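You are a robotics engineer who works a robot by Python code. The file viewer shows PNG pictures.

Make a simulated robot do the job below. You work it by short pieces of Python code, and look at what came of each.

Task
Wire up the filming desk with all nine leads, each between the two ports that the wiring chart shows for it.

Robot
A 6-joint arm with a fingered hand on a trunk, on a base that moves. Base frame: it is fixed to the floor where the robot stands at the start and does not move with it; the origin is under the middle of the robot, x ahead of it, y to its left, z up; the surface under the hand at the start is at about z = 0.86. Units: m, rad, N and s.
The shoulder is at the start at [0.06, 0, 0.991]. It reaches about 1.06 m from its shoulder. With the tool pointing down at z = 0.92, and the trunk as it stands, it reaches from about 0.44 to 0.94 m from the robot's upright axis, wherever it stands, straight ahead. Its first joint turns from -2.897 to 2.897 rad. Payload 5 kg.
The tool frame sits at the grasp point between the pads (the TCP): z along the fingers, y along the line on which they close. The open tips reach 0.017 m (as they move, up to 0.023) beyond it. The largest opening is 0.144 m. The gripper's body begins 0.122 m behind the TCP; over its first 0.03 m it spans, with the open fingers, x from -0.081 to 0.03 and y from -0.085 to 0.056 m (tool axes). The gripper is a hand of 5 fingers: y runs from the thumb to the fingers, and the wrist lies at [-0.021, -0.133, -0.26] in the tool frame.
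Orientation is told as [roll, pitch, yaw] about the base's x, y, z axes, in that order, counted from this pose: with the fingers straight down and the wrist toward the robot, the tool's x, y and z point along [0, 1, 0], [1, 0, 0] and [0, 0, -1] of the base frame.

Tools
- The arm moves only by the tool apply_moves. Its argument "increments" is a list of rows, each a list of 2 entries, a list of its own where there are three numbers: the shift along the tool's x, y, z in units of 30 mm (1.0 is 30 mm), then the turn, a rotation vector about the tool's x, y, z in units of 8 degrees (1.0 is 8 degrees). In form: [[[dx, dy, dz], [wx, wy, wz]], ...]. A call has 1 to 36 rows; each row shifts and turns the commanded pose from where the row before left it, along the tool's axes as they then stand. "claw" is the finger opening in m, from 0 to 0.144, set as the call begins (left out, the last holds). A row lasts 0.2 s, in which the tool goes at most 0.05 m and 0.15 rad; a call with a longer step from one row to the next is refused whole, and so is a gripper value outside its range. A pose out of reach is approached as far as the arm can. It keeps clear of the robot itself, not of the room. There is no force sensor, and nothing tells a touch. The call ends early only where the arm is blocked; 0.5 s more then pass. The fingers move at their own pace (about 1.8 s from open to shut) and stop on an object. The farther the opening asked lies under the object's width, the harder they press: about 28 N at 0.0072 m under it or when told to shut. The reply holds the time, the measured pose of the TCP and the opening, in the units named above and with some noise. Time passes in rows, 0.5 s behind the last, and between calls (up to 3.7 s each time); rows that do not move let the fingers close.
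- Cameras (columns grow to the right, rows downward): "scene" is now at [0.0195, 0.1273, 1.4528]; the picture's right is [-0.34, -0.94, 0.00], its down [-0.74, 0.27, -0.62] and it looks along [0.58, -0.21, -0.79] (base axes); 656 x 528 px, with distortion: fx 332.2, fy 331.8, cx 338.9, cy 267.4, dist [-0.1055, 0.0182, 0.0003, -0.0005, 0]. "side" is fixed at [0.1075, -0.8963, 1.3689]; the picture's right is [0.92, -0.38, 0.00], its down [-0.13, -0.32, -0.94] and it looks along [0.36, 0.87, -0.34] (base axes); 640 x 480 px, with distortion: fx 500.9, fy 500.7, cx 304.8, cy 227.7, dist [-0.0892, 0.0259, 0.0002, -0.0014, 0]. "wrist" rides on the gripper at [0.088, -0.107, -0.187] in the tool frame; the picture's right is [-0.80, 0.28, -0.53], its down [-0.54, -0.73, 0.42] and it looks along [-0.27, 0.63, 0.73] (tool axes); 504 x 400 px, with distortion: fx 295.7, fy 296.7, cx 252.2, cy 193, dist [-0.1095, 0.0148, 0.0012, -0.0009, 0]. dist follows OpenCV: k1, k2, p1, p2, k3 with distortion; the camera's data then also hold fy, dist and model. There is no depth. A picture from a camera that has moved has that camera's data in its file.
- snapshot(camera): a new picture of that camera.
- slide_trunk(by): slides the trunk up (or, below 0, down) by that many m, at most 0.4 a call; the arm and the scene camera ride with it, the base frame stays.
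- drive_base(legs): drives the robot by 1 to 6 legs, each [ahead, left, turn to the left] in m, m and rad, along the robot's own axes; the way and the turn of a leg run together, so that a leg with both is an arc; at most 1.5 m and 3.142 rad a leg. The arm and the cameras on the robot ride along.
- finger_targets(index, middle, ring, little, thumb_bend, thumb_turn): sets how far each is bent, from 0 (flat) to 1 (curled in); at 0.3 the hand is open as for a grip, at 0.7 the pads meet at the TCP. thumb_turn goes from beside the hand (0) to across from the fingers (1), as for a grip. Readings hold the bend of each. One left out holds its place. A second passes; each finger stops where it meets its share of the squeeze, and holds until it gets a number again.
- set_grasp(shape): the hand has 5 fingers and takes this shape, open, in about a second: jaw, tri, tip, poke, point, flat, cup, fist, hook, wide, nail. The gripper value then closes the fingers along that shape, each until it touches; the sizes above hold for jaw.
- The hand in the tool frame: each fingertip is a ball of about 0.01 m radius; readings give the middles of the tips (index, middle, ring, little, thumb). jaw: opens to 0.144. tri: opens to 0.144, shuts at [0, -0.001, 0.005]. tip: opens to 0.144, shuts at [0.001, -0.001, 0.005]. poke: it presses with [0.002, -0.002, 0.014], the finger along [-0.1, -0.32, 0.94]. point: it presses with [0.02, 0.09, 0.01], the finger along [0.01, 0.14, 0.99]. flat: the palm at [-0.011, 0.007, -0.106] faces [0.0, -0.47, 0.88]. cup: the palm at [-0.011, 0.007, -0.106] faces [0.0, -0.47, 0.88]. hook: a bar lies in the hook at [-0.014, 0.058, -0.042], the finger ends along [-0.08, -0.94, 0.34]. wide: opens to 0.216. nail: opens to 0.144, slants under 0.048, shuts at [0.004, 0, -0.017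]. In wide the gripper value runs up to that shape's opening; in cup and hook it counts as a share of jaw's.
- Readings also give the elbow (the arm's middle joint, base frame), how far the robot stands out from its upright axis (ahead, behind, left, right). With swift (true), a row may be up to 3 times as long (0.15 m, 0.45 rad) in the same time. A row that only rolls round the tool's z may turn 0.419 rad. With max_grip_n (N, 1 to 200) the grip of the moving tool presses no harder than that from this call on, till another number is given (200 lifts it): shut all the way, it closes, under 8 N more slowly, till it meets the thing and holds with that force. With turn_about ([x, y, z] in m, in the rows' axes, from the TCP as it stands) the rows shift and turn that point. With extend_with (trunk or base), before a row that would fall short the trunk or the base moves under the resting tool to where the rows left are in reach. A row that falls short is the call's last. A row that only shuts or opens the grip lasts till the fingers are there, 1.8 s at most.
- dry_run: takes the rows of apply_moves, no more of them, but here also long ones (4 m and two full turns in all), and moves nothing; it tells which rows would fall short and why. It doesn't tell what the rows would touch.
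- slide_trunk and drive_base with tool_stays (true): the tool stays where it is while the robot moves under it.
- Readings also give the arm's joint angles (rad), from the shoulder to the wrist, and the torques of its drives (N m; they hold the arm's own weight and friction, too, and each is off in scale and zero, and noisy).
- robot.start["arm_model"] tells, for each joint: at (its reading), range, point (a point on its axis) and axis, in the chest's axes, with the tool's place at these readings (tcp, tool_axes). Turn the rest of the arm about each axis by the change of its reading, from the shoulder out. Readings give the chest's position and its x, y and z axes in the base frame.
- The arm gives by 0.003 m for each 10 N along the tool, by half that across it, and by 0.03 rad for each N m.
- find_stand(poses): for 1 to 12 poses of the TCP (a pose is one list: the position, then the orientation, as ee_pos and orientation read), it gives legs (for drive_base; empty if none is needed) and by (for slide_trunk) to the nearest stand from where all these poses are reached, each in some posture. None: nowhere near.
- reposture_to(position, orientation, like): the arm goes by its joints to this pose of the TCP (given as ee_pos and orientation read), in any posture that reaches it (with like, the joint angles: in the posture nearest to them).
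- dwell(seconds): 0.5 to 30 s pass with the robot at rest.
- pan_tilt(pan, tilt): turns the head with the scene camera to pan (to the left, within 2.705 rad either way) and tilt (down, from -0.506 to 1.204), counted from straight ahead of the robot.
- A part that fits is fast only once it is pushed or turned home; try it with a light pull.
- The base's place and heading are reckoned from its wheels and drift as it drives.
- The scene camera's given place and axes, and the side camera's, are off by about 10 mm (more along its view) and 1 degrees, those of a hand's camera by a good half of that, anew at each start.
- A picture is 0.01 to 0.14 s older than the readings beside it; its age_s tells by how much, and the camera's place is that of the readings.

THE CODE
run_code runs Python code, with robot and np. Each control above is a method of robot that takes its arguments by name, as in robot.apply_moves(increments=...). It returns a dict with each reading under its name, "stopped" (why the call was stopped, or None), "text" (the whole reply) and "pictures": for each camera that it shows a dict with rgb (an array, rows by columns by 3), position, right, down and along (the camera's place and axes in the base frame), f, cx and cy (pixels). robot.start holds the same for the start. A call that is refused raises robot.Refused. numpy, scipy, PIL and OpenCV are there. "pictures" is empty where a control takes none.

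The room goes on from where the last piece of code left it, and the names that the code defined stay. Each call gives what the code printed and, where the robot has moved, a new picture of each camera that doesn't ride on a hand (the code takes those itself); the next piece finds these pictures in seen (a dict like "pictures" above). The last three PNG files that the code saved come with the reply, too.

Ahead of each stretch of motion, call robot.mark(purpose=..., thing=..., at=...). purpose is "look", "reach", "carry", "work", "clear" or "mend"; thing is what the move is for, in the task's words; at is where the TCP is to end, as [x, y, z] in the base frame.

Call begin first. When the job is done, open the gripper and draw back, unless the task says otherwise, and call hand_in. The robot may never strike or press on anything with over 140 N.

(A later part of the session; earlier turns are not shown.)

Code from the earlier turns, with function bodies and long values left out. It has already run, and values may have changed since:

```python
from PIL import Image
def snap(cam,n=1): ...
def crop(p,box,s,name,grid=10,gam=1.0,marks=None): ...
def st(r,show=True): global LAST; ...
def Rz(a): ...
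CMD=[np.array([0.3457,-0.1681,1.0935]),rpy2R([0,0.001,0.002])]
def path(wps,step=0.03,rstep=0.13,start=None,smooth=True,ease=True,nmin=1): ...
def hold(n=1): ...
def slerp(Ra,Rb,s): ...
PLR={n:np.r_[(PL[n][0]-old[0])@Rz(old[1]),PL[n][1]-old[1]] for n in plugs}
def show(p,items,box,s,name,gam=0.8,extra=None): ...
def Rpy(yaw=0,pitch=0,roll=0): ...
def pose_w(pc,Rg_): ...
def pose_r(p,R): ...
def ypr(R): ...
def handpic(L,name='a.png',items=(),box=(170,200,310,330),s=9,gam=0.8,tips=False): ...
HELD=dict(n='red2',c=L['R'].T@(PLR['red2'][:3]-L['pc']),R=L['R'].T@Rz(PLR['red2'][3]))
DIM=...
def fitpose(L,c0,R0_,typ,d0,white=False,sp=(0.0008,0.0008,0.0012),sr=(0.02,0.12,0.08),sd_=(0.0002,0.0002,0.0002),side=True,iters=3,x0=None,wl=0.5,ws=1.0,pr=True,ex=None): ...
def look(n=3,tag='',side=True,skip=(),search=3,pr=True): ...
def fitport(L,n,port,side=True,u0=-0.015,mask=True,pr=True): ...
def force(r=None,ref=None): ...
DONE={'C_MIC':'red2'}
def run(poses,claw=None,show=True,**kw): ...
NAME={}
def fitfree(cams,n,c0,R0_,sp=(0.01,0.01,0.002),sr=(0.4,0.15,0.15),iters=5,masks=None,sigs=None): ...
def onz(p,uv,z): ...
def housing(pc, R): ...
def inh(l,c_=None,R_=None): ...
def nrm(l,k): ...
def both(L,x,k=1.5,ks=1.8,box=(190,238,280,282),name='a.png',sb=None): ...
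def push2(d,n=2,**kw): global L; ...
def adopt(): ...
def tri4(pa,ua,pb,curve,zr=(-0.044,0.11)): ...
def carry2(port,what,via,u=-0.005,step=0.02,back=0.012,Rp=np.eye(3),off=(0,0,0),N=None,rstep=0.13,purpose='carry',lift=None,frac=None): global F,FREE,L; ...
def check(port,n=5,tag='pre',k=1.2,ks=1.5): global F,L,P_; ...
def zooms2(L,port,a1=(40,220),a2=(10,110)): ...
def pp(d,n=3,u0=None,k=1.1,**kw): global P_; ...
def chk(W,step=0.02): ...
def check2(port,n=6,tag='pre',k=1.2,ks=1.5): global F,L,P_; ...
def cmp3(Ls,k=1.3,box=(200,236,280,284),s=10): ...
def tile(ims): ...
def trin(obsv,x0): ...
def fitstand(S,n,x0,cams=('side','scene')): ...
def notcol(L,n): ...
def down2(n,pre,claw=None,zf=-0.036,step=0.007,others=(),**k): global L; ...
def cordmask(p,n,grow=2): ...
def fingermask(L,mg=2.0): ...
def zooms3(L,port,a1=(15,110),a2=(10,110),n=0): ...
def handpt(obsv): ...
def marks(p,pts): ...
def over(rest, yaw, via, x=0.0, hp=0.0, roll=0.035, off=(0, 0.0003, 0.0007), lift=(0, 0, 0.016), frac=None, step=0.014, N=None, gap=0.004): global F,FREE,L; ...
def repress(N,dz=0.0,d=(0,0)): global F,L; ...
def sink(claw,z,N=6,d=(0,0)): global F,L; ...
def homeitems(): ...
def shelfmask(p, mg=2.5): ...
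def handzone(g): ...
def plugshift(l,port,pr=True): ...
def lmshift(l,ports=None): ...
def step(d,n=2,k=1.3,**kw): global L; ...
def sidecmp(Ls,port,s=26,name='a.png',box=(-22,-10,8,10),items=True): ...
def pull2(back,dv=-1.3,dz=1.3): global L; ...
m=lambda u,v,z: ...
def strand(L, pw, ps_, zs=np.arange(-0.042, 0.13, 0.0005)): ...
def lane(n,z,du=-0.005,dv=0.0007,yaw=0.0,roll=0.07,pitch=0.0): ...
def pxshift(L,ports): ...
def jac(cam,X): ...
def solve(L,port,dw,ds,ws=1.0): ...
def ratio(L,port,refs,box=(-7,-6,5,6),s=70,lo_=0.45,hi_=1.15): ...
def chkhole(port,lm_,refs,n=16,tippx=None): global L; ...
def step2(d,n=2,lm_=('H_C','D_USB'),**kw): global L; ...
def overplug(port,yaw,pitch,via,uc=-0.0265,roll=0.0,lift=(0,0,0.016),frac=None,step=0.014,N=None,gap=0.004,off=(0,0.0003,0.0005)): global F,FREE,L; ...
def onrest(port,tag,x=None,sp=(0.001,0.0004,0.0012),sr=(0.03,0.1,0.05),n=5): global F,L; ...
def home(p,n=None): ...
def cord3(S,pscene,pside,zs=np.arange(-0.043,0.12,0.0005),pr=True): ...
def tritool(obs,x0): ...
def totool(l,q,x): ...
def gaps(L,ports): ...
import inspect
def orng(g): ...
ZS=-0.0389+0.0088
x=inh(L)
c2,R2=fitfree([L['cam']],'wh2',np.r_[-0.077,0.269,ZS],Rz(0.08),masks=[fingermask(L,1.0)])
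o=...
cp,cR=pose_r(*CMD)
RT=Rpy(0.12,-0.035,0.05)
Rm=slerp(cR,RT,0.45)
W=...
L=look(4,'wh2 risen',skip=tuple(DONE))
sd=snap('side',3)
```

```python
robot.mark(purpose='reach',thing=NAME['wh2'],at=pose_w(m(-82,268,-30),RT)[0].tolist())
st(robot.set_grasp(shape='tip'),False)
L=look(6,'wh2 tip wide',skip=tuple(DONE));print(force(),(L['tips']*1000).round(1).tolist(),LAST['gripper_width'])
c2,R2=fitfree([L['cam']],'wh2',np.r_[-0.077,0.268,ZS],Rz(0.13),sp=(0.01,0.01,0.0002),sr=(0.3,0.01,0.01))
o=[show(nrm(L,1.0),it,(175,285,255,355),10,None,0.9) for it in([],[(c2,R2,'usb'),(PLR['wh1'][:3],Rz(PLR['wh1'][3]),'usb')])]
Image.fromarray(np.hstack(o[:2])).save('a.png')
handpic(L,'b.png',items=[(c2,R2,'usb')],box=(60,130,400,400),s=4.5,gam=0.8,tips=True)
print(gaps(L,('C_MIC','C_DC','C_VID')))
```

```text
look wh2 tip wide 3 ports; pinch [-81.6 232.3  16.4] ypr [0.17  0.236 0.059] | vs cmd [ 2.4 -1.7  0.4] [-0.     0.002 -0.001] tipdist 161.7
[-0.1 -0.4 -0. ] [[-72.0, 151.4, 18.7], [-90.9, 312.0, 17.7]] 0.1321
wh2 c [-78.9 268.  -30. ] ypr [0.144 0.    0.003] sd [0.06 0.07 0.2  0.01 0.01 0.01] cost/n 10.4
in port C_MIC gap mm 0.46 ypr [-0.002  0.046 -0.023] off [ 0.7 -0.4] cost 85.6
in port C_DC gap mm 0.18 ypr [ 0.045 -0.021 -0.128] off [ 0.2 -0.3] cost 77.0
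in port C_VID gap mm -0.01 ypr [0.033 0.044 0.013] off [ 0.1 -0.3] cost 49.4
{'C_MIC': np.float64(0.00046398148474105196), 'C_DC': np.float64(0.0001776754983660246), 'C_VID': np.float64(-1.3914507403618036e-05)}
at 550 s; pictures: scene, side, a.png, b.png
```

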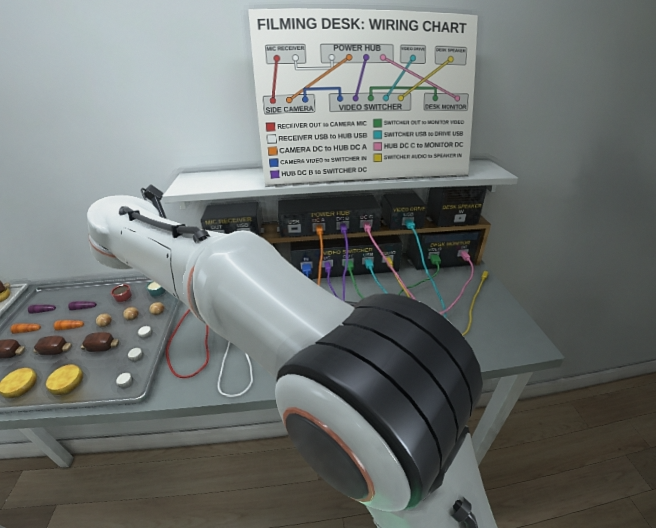

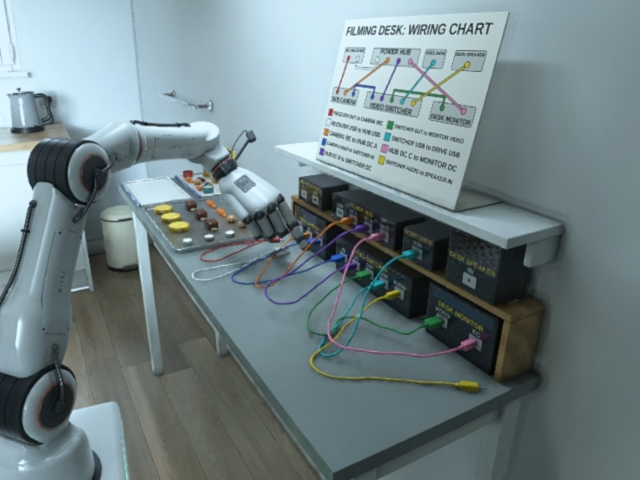

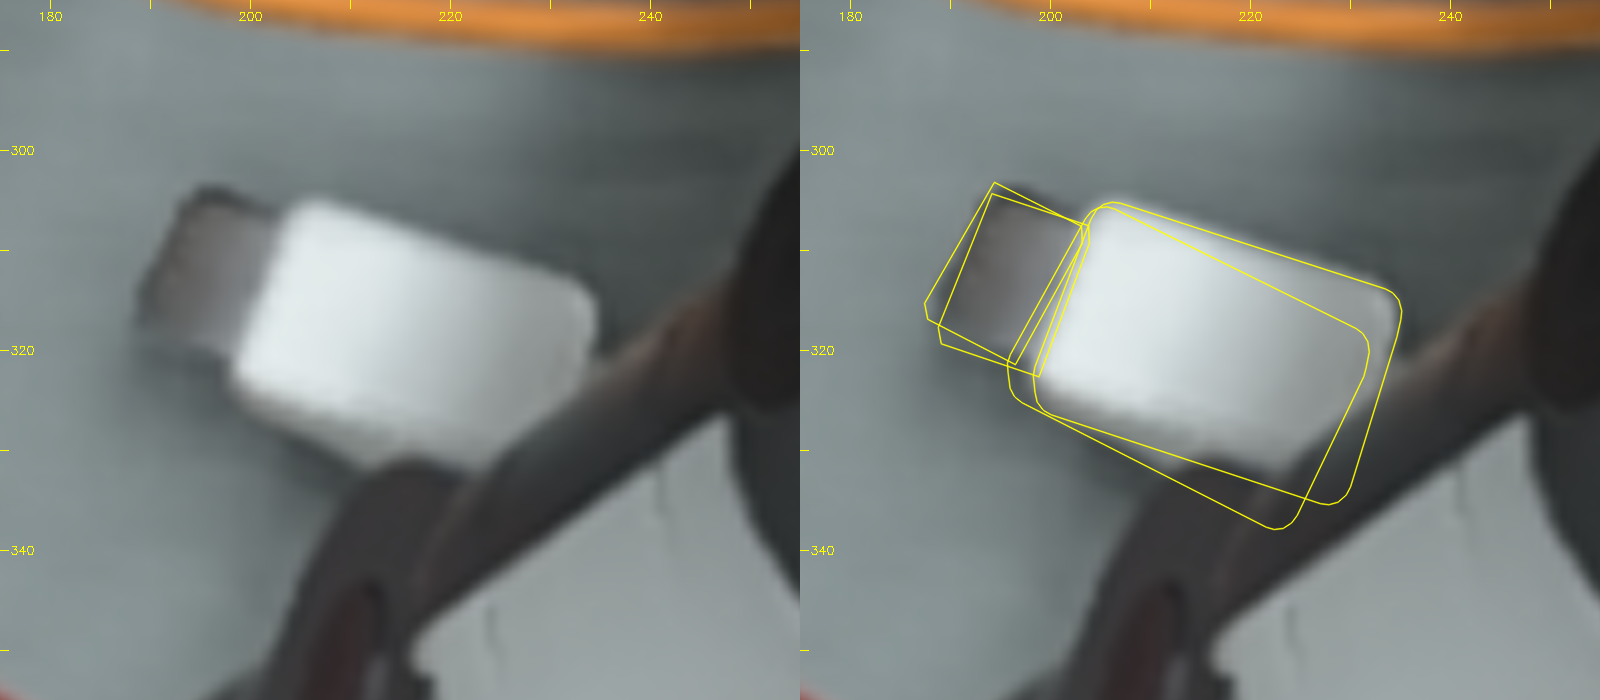

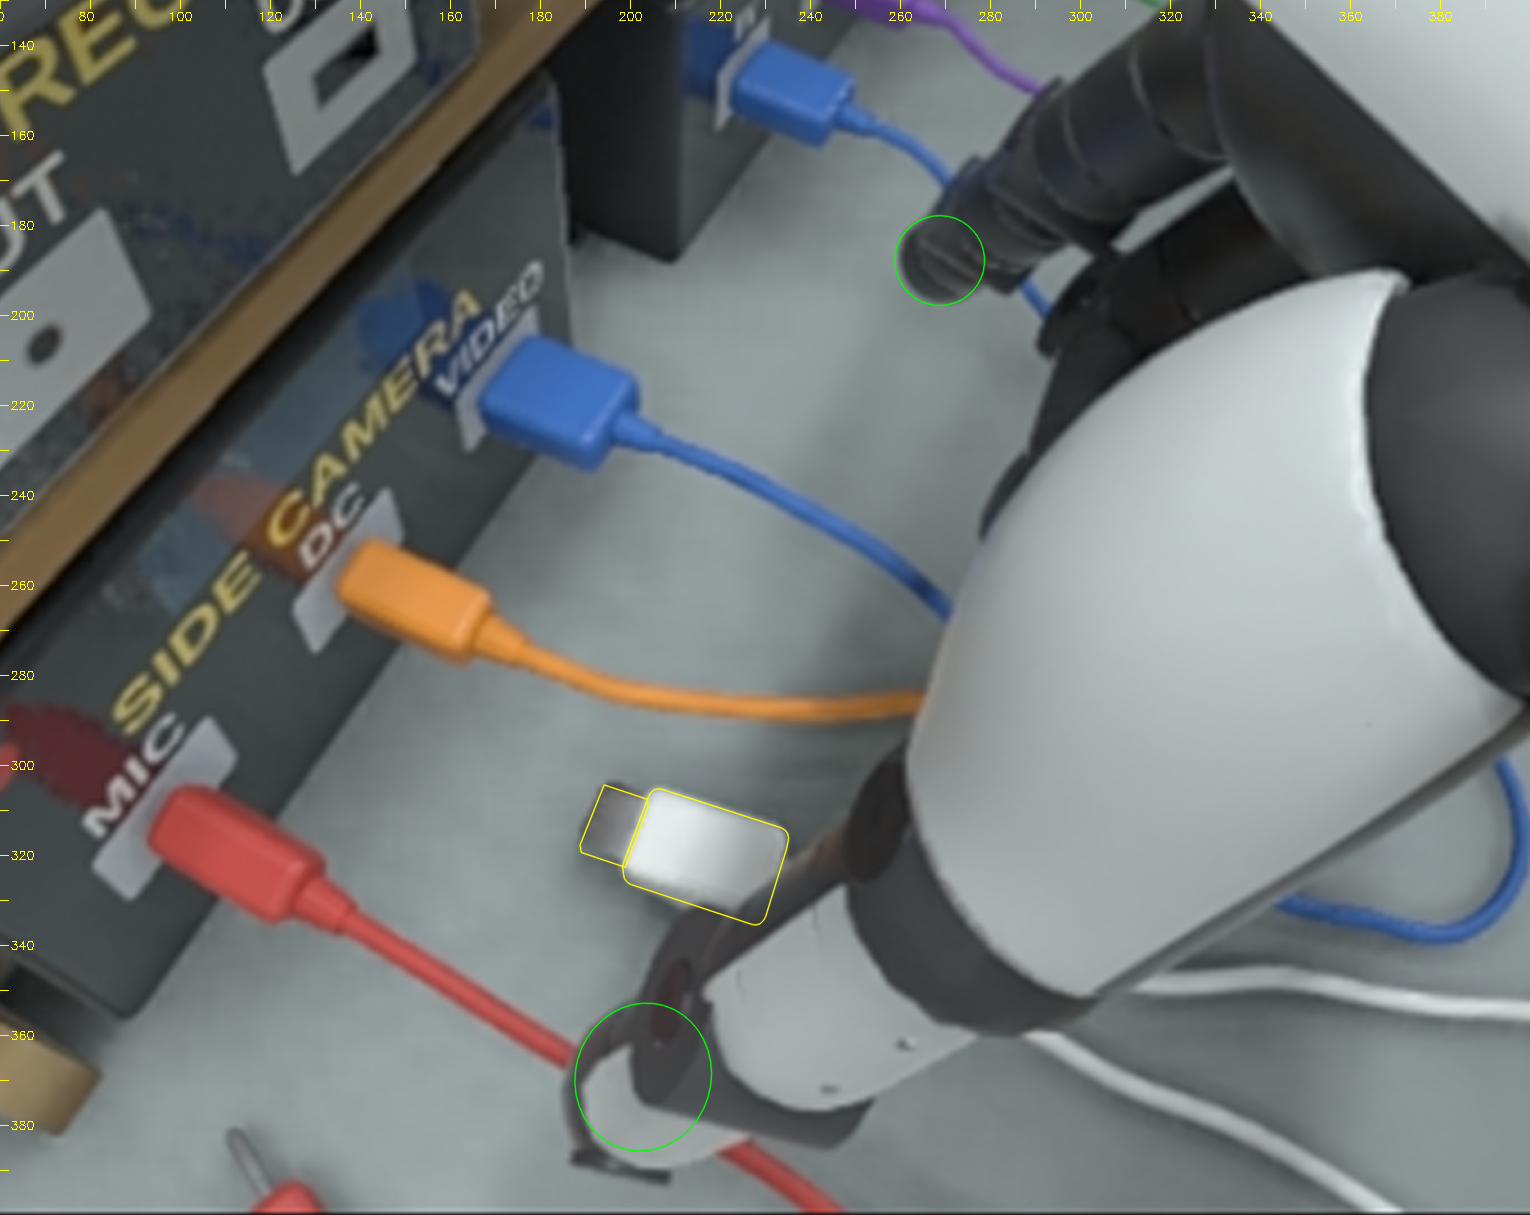

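```python
for q,z in[((200,283),-0.003),((220,286),-0.007),((240,287),-0.011),((260,286),-0.015),((160,350),-0.004),((185,364),-0.008),((235,392),-0.015)]: print(q,(onz(L['cam'],q,z)*1000).round(0))
STK=(c2.copy(),R2.copy())
RT=Rpy(0.13,-0.035,0.03)
cp,cR=pose_r(*CMD)
W=[(m(-84,262,15),slerp(cR,RT,0.7)),(m(-83.5,275,8),RT),(m(-83.5,274,-13),RT)]
ps=path([pose_w(*w) for w in W],step=0.008,rstep=0.05);print(len(ps),min(housing(*pose_r(*p)) for p in ps))
print([(pose_r(*p)[0]*1000).round(0).tolist() for p in ps])
run(ps,claw=0.012,show=False)
L=look(4,'wh2 lane',skip=tuple(DONE));print(force(),(L['tips']*1000).round(1).tolist(),LAST['gripper_width'])
handpic(L,'a.png',items=[(c2,R2,'usb')],box=(130,170,330,350),s=6,gam=0.8,tips=True)
sd=snap('side',3);crop(sd,(190,190,340,310),10,'b.png',grid=20)
```

```text
(200, 283) [-56. 255.  -3.]
(220, 286) [-71. 249.  -7.]
(240, 287) [-86. 240. -11.]
(260, 286) [-101.  230.  -15.]
(160, 350) [-56. 312.  -4.]
(185, 364) [-76. 312.  -8.]
(235, 392) [-116.  312.  -15.]
11 71.1
[[-84.0, 238.0, 16.0], [-84.0, 243.0, 16.0], [-84.0, 248.0, 15.0], [-84.0, 254.0, 15.0], [-84.0, 261.0, 15.0], [-84.0, 268.0, 12.0], [-84.0, 273.0, 8.0], [-84.0, 275.0, 3.0], [-84.0, 274.0, -3.0], [-83.0, 274.0, -8.0], [-83.0, 274.0, -13.0]]
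look wh2 lane 3 ports; pinch [-81.6 274.  -11.5] ypr [ 0.133 -0.036  0.028] | vs cmd [ 1.9 -0.   1.5] [ 0.003 -0.002 -0.001] tipdist 31.9
[-1.3 -1.5  1.2] [[-78.2, 258.2, -11.1], [-83.9, 289.6, -10.6]] 0.0129
at 553 s; pictures: scene, side, a.png, b.png
```

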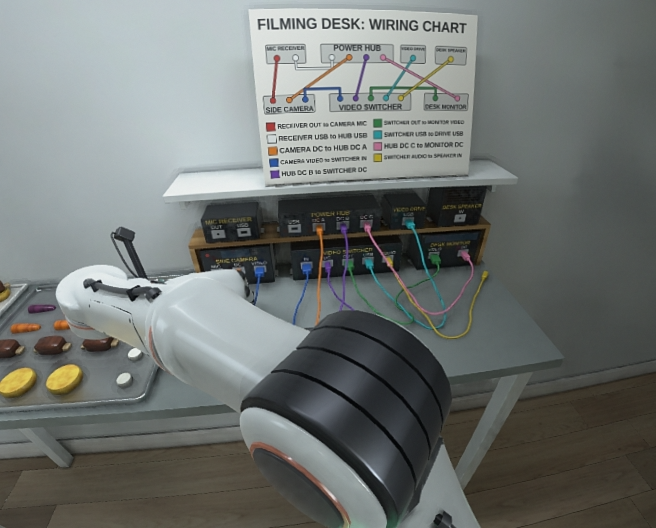

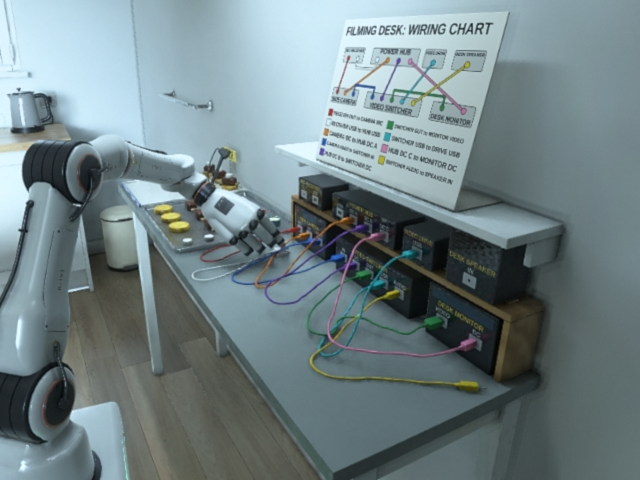

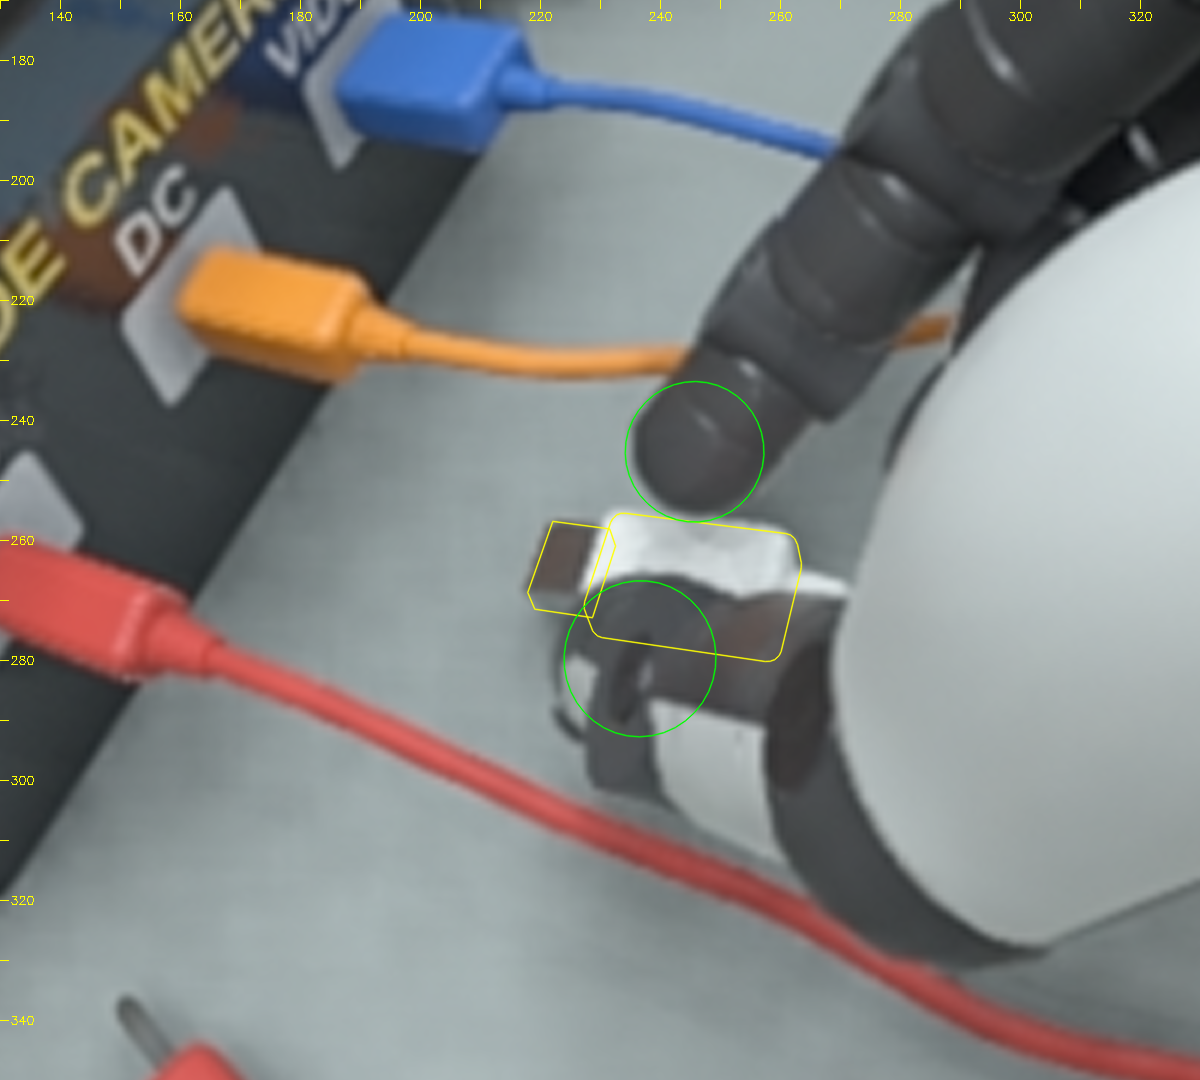

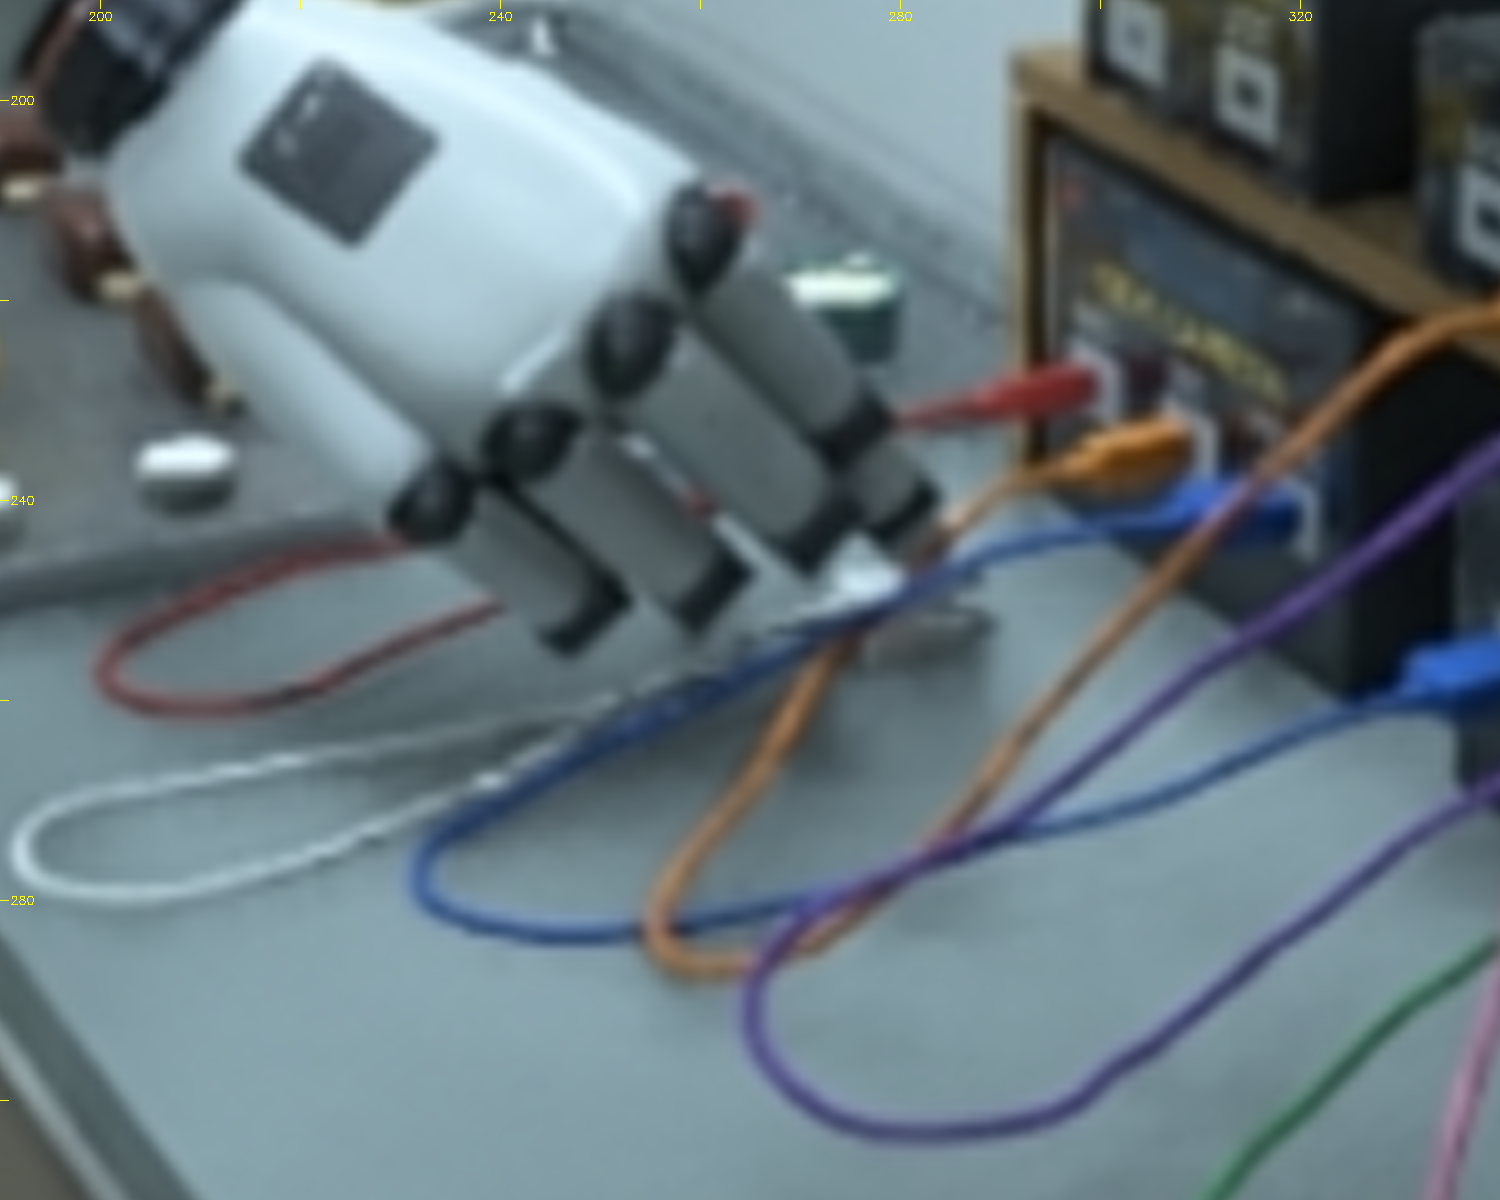

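```python
run([pose_w(m(*p),RT) for p in[(-84.5,272,-16),(-85.3,269,-21),(-85.4,267.8,-27),(-85.4,267.6,-31.0)]],claw=0.027,show=False)
L=look(5,'wh2 tip open',skip=tuple(DONE));print(force(),(L['tips']*1000).round(1).tolist(),LAST['gripper_width'])
c2,R2=fitfree([L['cam']],'wh2',STK[0],STK[1],sp=(0.01,0.01,0.0002),sr=(0.1,0.01,0.01),masks=[fingermask(L,1.0)])
print('tips in plug frame',(((L['tips']-c2)@R2)*1000).round(1).tolist())
handpic(L,'a.png',items=[(c2,R2,'usb')],box=(130,170,330,350),s=6,gam=0.8,tips=True)
o=[show(nrm(L,1.0),it,(205,222,285,292),10,None,0.9) for it in([],[(c2,R2,'usb')])]
Image.fromarray(np.hstack(o[:2])).save('b.png')
```

```text
look wh2 tip open 3 ports; pinch [-83.7 267.  -29.4] ypr [ 0.132 -0.038  0.028] | vs cmd [ 1.7 -0.6  1.6] [ 0.002 -0.003 -0.002] tipdist 47.1
[ 0.2 -1.9 -0.4] [[-80.6, 244.4, -28.9], [-85.6, 291.3, -29.1]] 0.027
wh2 c [-77.5 267.7 -29.7] ypr [ 0.161 -0.004 -0.016] sd [0.09 0.1  0.17 0.   0.01 0.01] cost/n 9.1
tips in plug frame [[-6.8, -22.5, 0.5], [-4.2, 24.6, 1.1]]
at 554 s; pictures: scene, side, a.png, b.png
```

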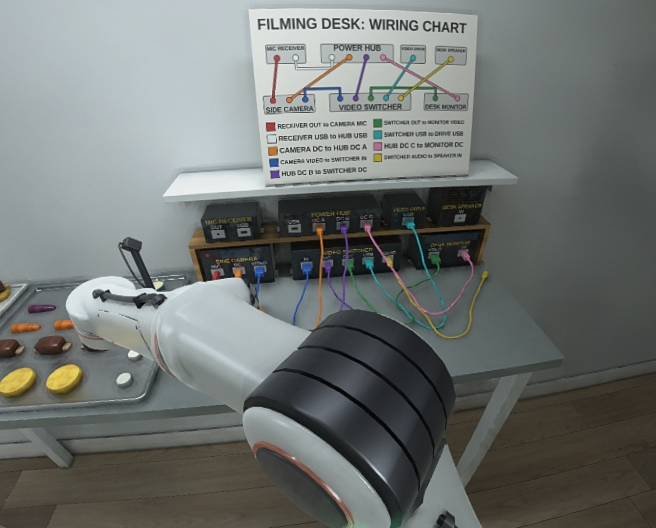

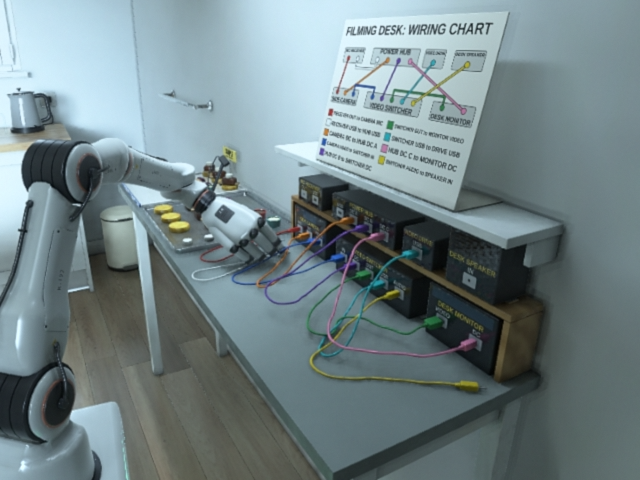

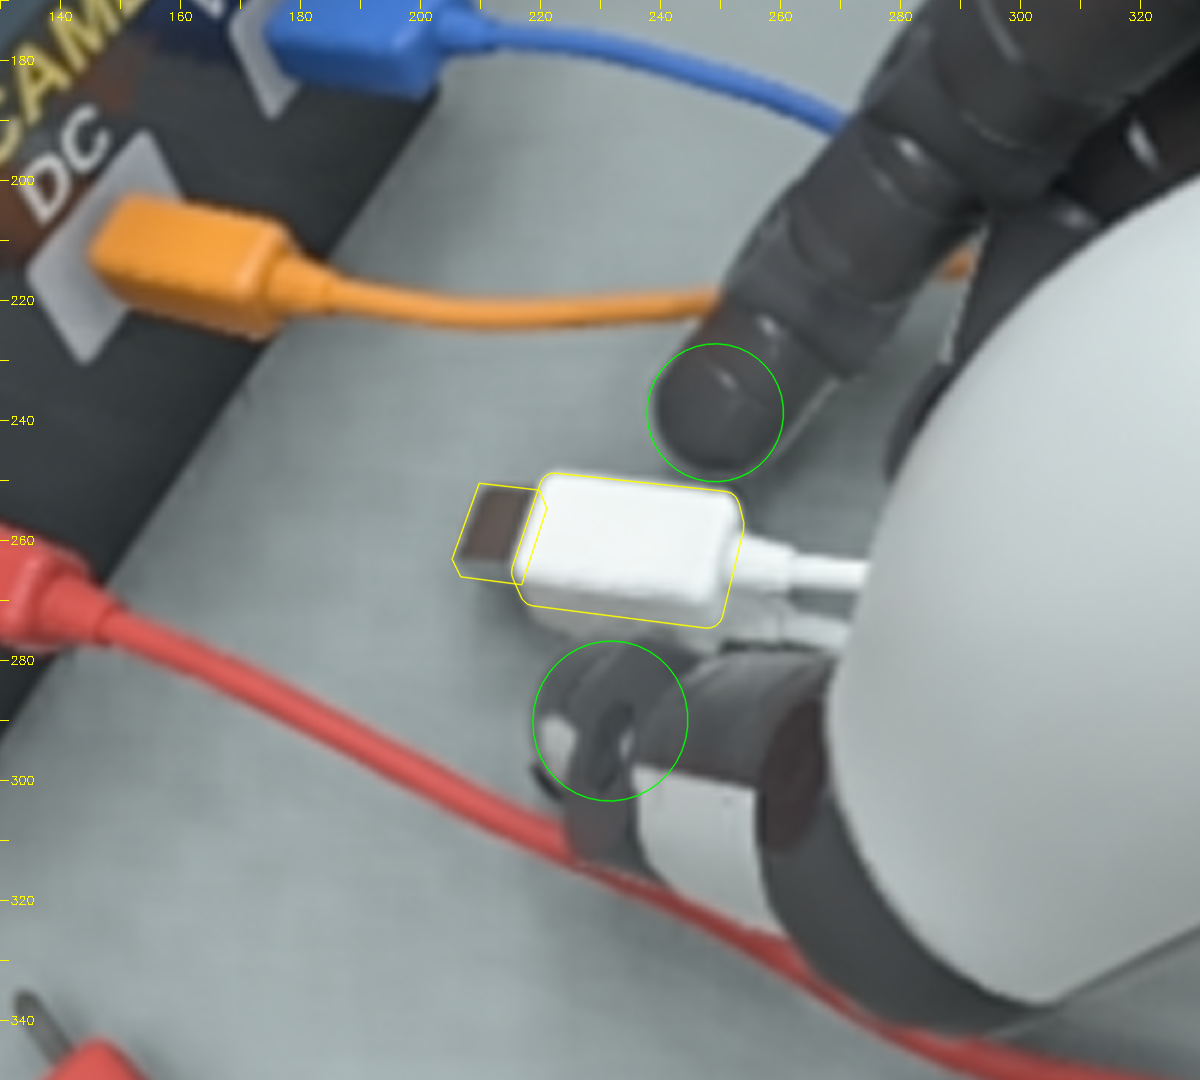

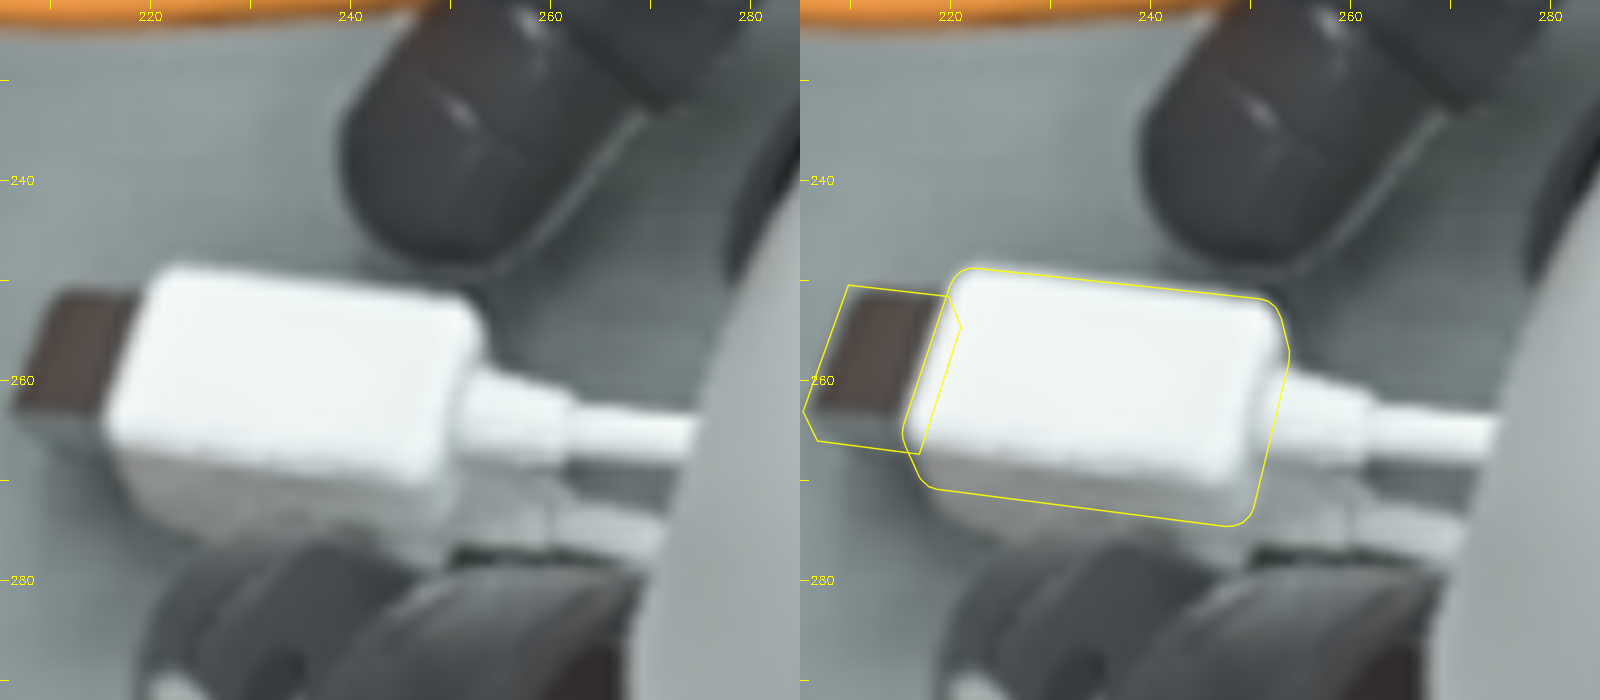

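```python
cp,cR=pose_r(*CMD)
run([pose_w(cp+m(0.2,-0.1,-0.8),Rz(0.02)@cR)],show=False)
run(hold(1),claw=0.0,max_grip_n=10,show=False)
L=look(6,'wh2 tip shut',skip=tuple(DONE));print(force(),(L['tips']*1000).round(1).tolist(),LAST['gripper_width'])
F=fitpose(L,np.r_[c2[:2],ZS],Rz(0.16),'usb',DIM['usb'],white=True,sp=(0.003,0.003,0.0002),sr=(0.1,0.01,0.02),sd_=(0.0005,0.0003,0.0002),side=False,iters=5)
print('tips in plug frame',(((L['tips']-F['c'])@F['R'])*1000).round(1).tolist())
HELD.clear();HELD['n']='wh2';adopt()
o=[show(nrm(L,1.0),it,(205,222,285,292),10,None,0.9) for it in([],[(F['c'],F['R'],'usb')])]
Image.fromarray(np.hstack(o[:2])).save('b.png')
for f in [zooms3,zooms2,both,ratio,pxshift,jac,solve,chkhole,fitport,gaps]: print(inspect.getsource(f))
```

```text
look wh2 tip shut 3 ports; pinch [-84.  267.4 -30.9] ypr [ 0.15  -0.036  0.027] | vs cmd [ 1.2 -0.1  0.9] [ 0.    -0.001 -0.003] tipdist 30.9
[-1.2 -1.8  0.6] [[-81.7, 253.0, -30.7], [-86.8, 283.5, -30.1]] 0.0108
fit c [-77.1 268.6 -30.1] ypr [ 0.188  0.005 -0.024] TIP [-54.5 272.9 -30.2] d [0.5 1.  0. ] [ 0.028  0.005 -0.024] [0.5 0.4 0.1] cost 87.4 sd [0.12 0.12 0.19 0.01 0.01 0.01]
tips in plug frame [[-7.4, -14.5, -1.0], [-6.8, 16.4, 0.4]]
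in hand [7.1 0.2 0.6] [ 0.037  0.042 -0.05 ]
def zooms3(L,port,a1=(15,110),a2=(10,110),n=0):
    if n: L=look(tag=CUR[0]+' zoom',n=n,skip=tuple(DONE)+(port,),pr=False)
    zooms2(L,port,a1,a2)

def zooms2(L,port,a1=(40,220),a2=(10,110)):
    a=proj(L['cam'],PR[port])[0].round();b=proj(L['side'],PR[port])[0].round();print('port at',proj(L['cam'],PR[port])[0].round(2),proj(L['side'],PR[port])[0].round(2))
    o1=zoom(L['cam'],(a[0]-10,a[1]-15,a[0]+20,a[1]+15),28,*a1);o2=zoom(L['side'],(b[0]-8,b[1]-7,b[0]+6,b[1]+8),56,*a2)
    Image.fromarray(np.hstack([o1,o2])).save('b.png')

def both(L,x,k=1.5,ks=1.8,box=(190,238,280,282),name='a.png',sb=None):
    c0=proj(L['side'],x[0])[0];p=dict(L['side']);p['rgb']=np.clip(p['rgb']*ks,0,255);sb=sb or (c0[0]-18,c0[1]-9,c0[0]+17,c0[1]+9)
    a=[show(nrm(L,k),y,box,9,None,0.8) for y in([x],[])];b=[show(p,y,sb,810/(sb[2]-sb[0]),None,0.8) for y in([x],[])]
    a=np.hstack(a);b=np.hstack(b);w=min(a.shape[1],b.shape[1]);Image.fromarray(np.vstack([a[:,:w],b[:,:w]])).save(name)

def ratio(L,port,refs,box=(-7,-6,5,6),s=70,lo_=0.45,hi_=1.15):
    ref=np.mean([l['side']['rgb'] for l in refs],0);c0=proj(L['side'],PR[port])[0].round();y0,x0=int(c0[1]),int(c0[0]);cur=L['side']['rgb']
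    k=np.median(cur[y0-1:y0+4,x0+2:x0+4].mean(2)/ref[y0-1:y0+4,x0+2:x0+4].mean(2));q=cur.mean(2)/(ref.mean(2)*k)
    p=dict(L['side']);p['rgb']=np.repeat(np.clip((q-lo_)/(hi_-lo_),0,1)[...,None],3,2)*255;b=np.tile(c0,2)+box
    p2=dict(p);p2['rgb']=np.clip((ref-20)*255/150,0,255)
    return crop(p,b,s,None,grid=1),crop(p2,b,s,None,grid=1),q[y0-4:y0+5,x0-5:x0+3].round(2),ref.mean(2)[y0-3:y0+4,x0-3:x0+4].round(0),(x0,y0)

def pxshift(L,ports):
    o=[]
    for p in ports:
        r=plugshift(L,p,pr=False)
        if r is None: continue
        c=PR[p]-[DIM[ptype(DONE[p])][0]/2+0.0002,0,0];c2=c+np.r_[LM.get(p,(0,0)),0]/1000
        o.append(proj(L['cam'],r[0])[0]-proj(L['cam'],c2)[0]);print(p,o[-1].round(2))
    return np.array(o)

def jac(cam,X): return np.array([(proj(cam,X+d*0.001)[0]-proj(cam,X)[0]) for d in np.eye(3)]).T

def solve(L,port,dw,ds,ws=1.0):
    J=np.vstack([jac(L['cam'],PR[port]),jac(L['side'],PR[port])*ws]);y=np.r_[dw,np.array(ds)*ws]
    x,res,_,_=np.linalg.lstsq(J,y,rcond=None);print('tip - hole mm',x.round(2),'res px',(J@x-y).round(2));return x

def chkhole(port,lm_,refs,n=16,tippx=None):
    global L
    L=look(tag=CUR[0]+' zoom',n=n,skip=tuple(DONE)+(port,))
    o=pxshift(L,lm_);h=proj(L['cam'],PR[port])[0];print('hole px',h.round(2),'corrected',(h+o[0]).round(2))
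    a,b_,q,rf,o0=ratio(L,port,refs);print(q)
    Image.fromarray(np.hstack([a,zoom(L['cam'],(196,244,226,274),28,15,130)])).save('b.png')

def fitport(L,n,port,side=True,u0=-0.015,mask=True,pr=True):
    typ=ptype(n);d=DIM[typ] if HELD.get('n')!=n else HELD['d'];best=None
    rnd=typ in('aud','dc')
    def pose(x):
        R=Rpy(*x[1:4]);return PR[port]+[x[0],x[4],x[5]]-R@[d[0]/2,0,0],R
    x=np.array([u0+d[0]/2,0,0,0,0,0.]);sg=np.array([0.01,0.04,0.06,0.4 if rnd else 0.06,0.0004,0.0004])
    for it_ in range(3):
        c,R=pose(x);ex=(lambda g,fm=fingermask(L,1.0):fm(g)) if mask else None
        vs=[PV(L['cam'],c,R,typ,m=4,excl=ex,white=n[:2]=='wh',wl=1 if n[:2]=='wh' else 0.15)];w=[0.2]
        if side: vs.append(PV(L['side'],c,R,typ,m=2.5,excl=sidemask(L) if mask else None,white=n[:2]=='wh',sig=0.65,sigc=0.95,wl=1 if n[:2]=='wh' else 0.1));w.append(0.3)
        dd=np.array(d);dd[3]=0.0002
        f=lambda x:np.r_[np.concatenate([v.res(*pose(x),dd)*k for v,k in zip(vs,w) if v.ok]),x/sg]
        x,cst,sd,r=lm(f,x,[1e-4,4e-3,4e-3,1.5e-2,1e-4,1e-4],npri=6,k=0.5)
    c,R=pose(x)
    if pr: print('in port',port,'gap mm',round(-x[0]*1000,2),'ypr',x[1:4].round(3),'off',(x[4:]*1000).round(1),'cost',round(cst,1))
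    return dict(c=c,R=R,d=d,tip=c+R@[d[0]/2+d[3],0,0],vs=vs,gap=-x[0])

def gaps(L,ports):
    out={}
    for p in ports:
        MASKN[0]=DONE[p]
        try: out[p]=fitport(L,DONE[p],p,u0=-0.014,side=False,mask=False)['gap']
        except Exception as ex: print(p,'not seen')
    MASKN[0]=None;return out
at 556 s; pictures: scene, side, b.png
```

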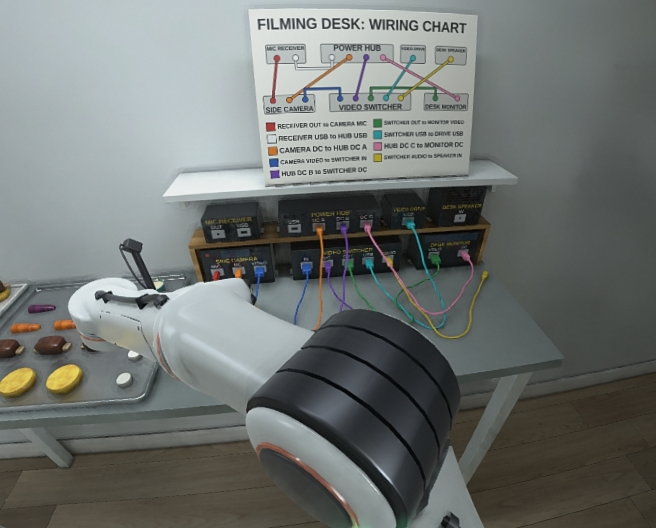

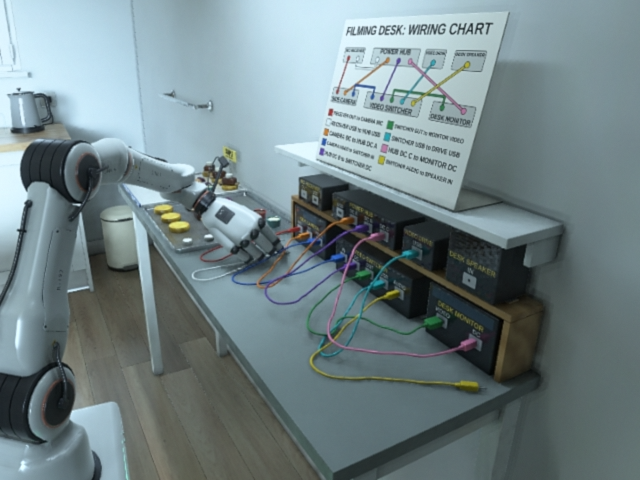

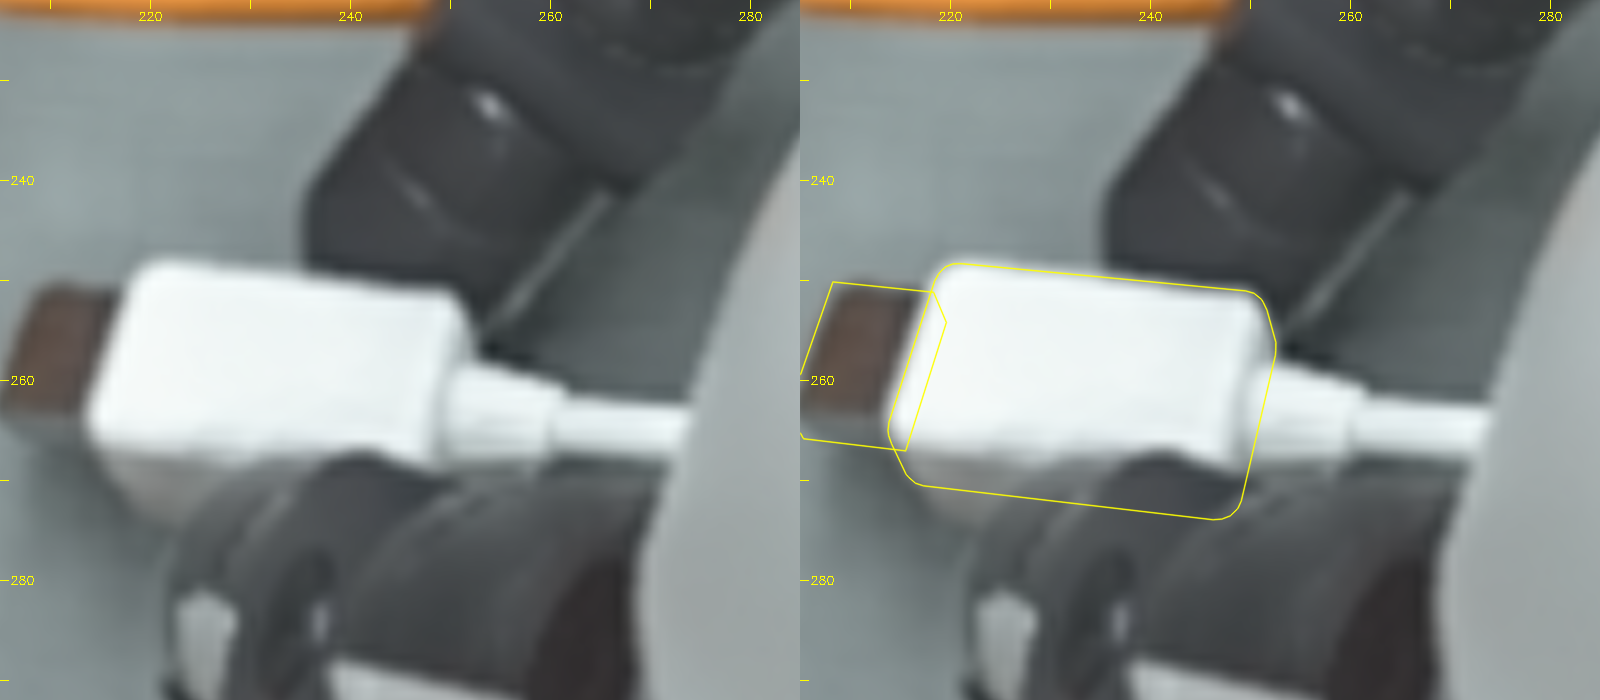

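```python
REFS=[dict(side=snap('side',16))]
CUR=('wh2','H_USB')
carry2('H_USB',NAME['wh2'],via=[m(-83,262,22),m(-76,205,72),m(-58,140,101)],Rp=Rpy(0.025,-0.012,-0.012),N=20,lift=np.array([0,0.001,0.016]),off=m(-1,0,-0.5),frac=[0.1,0.55,0.95],step=0.022)
zooms3(L,'H_USB')
```

```text
rows 18 camera gap 100.7
look wh2 pre 0 ports; pinch [-35.1 119.5 100.2] ypr [-0.008 -0.055  0.036] | vs cmd [ 0.8 -0.8  0.9] [ 0.005 -0.003 -0.004] tipdist 30.6
[] 0.0104 [0.0005, 0.0135, 0.0058] [-0.0002, -0.017, 0.0036] [0. 0. 0.]
fit c [-28.7 119.  100.5] ypr [-0.003  0.074 -0.034] TIP [ -5.9 118.9  98.8] d [-0.2 -0.5 -0.5] [-0.032  0.089 -0.018] [-0.  -0.1 -0. ] cost 107.6 sd [0.18 0.24 0.39 0.01 0.01 0.01]
tip by calibration [-5.2 -0.6  0.5] by picture [-5.9 -2.1 -2.2]
port at [200.62 258.13] [339.35 212.14]
at 561 s; pictures: scene, side, a.png, b.png
```

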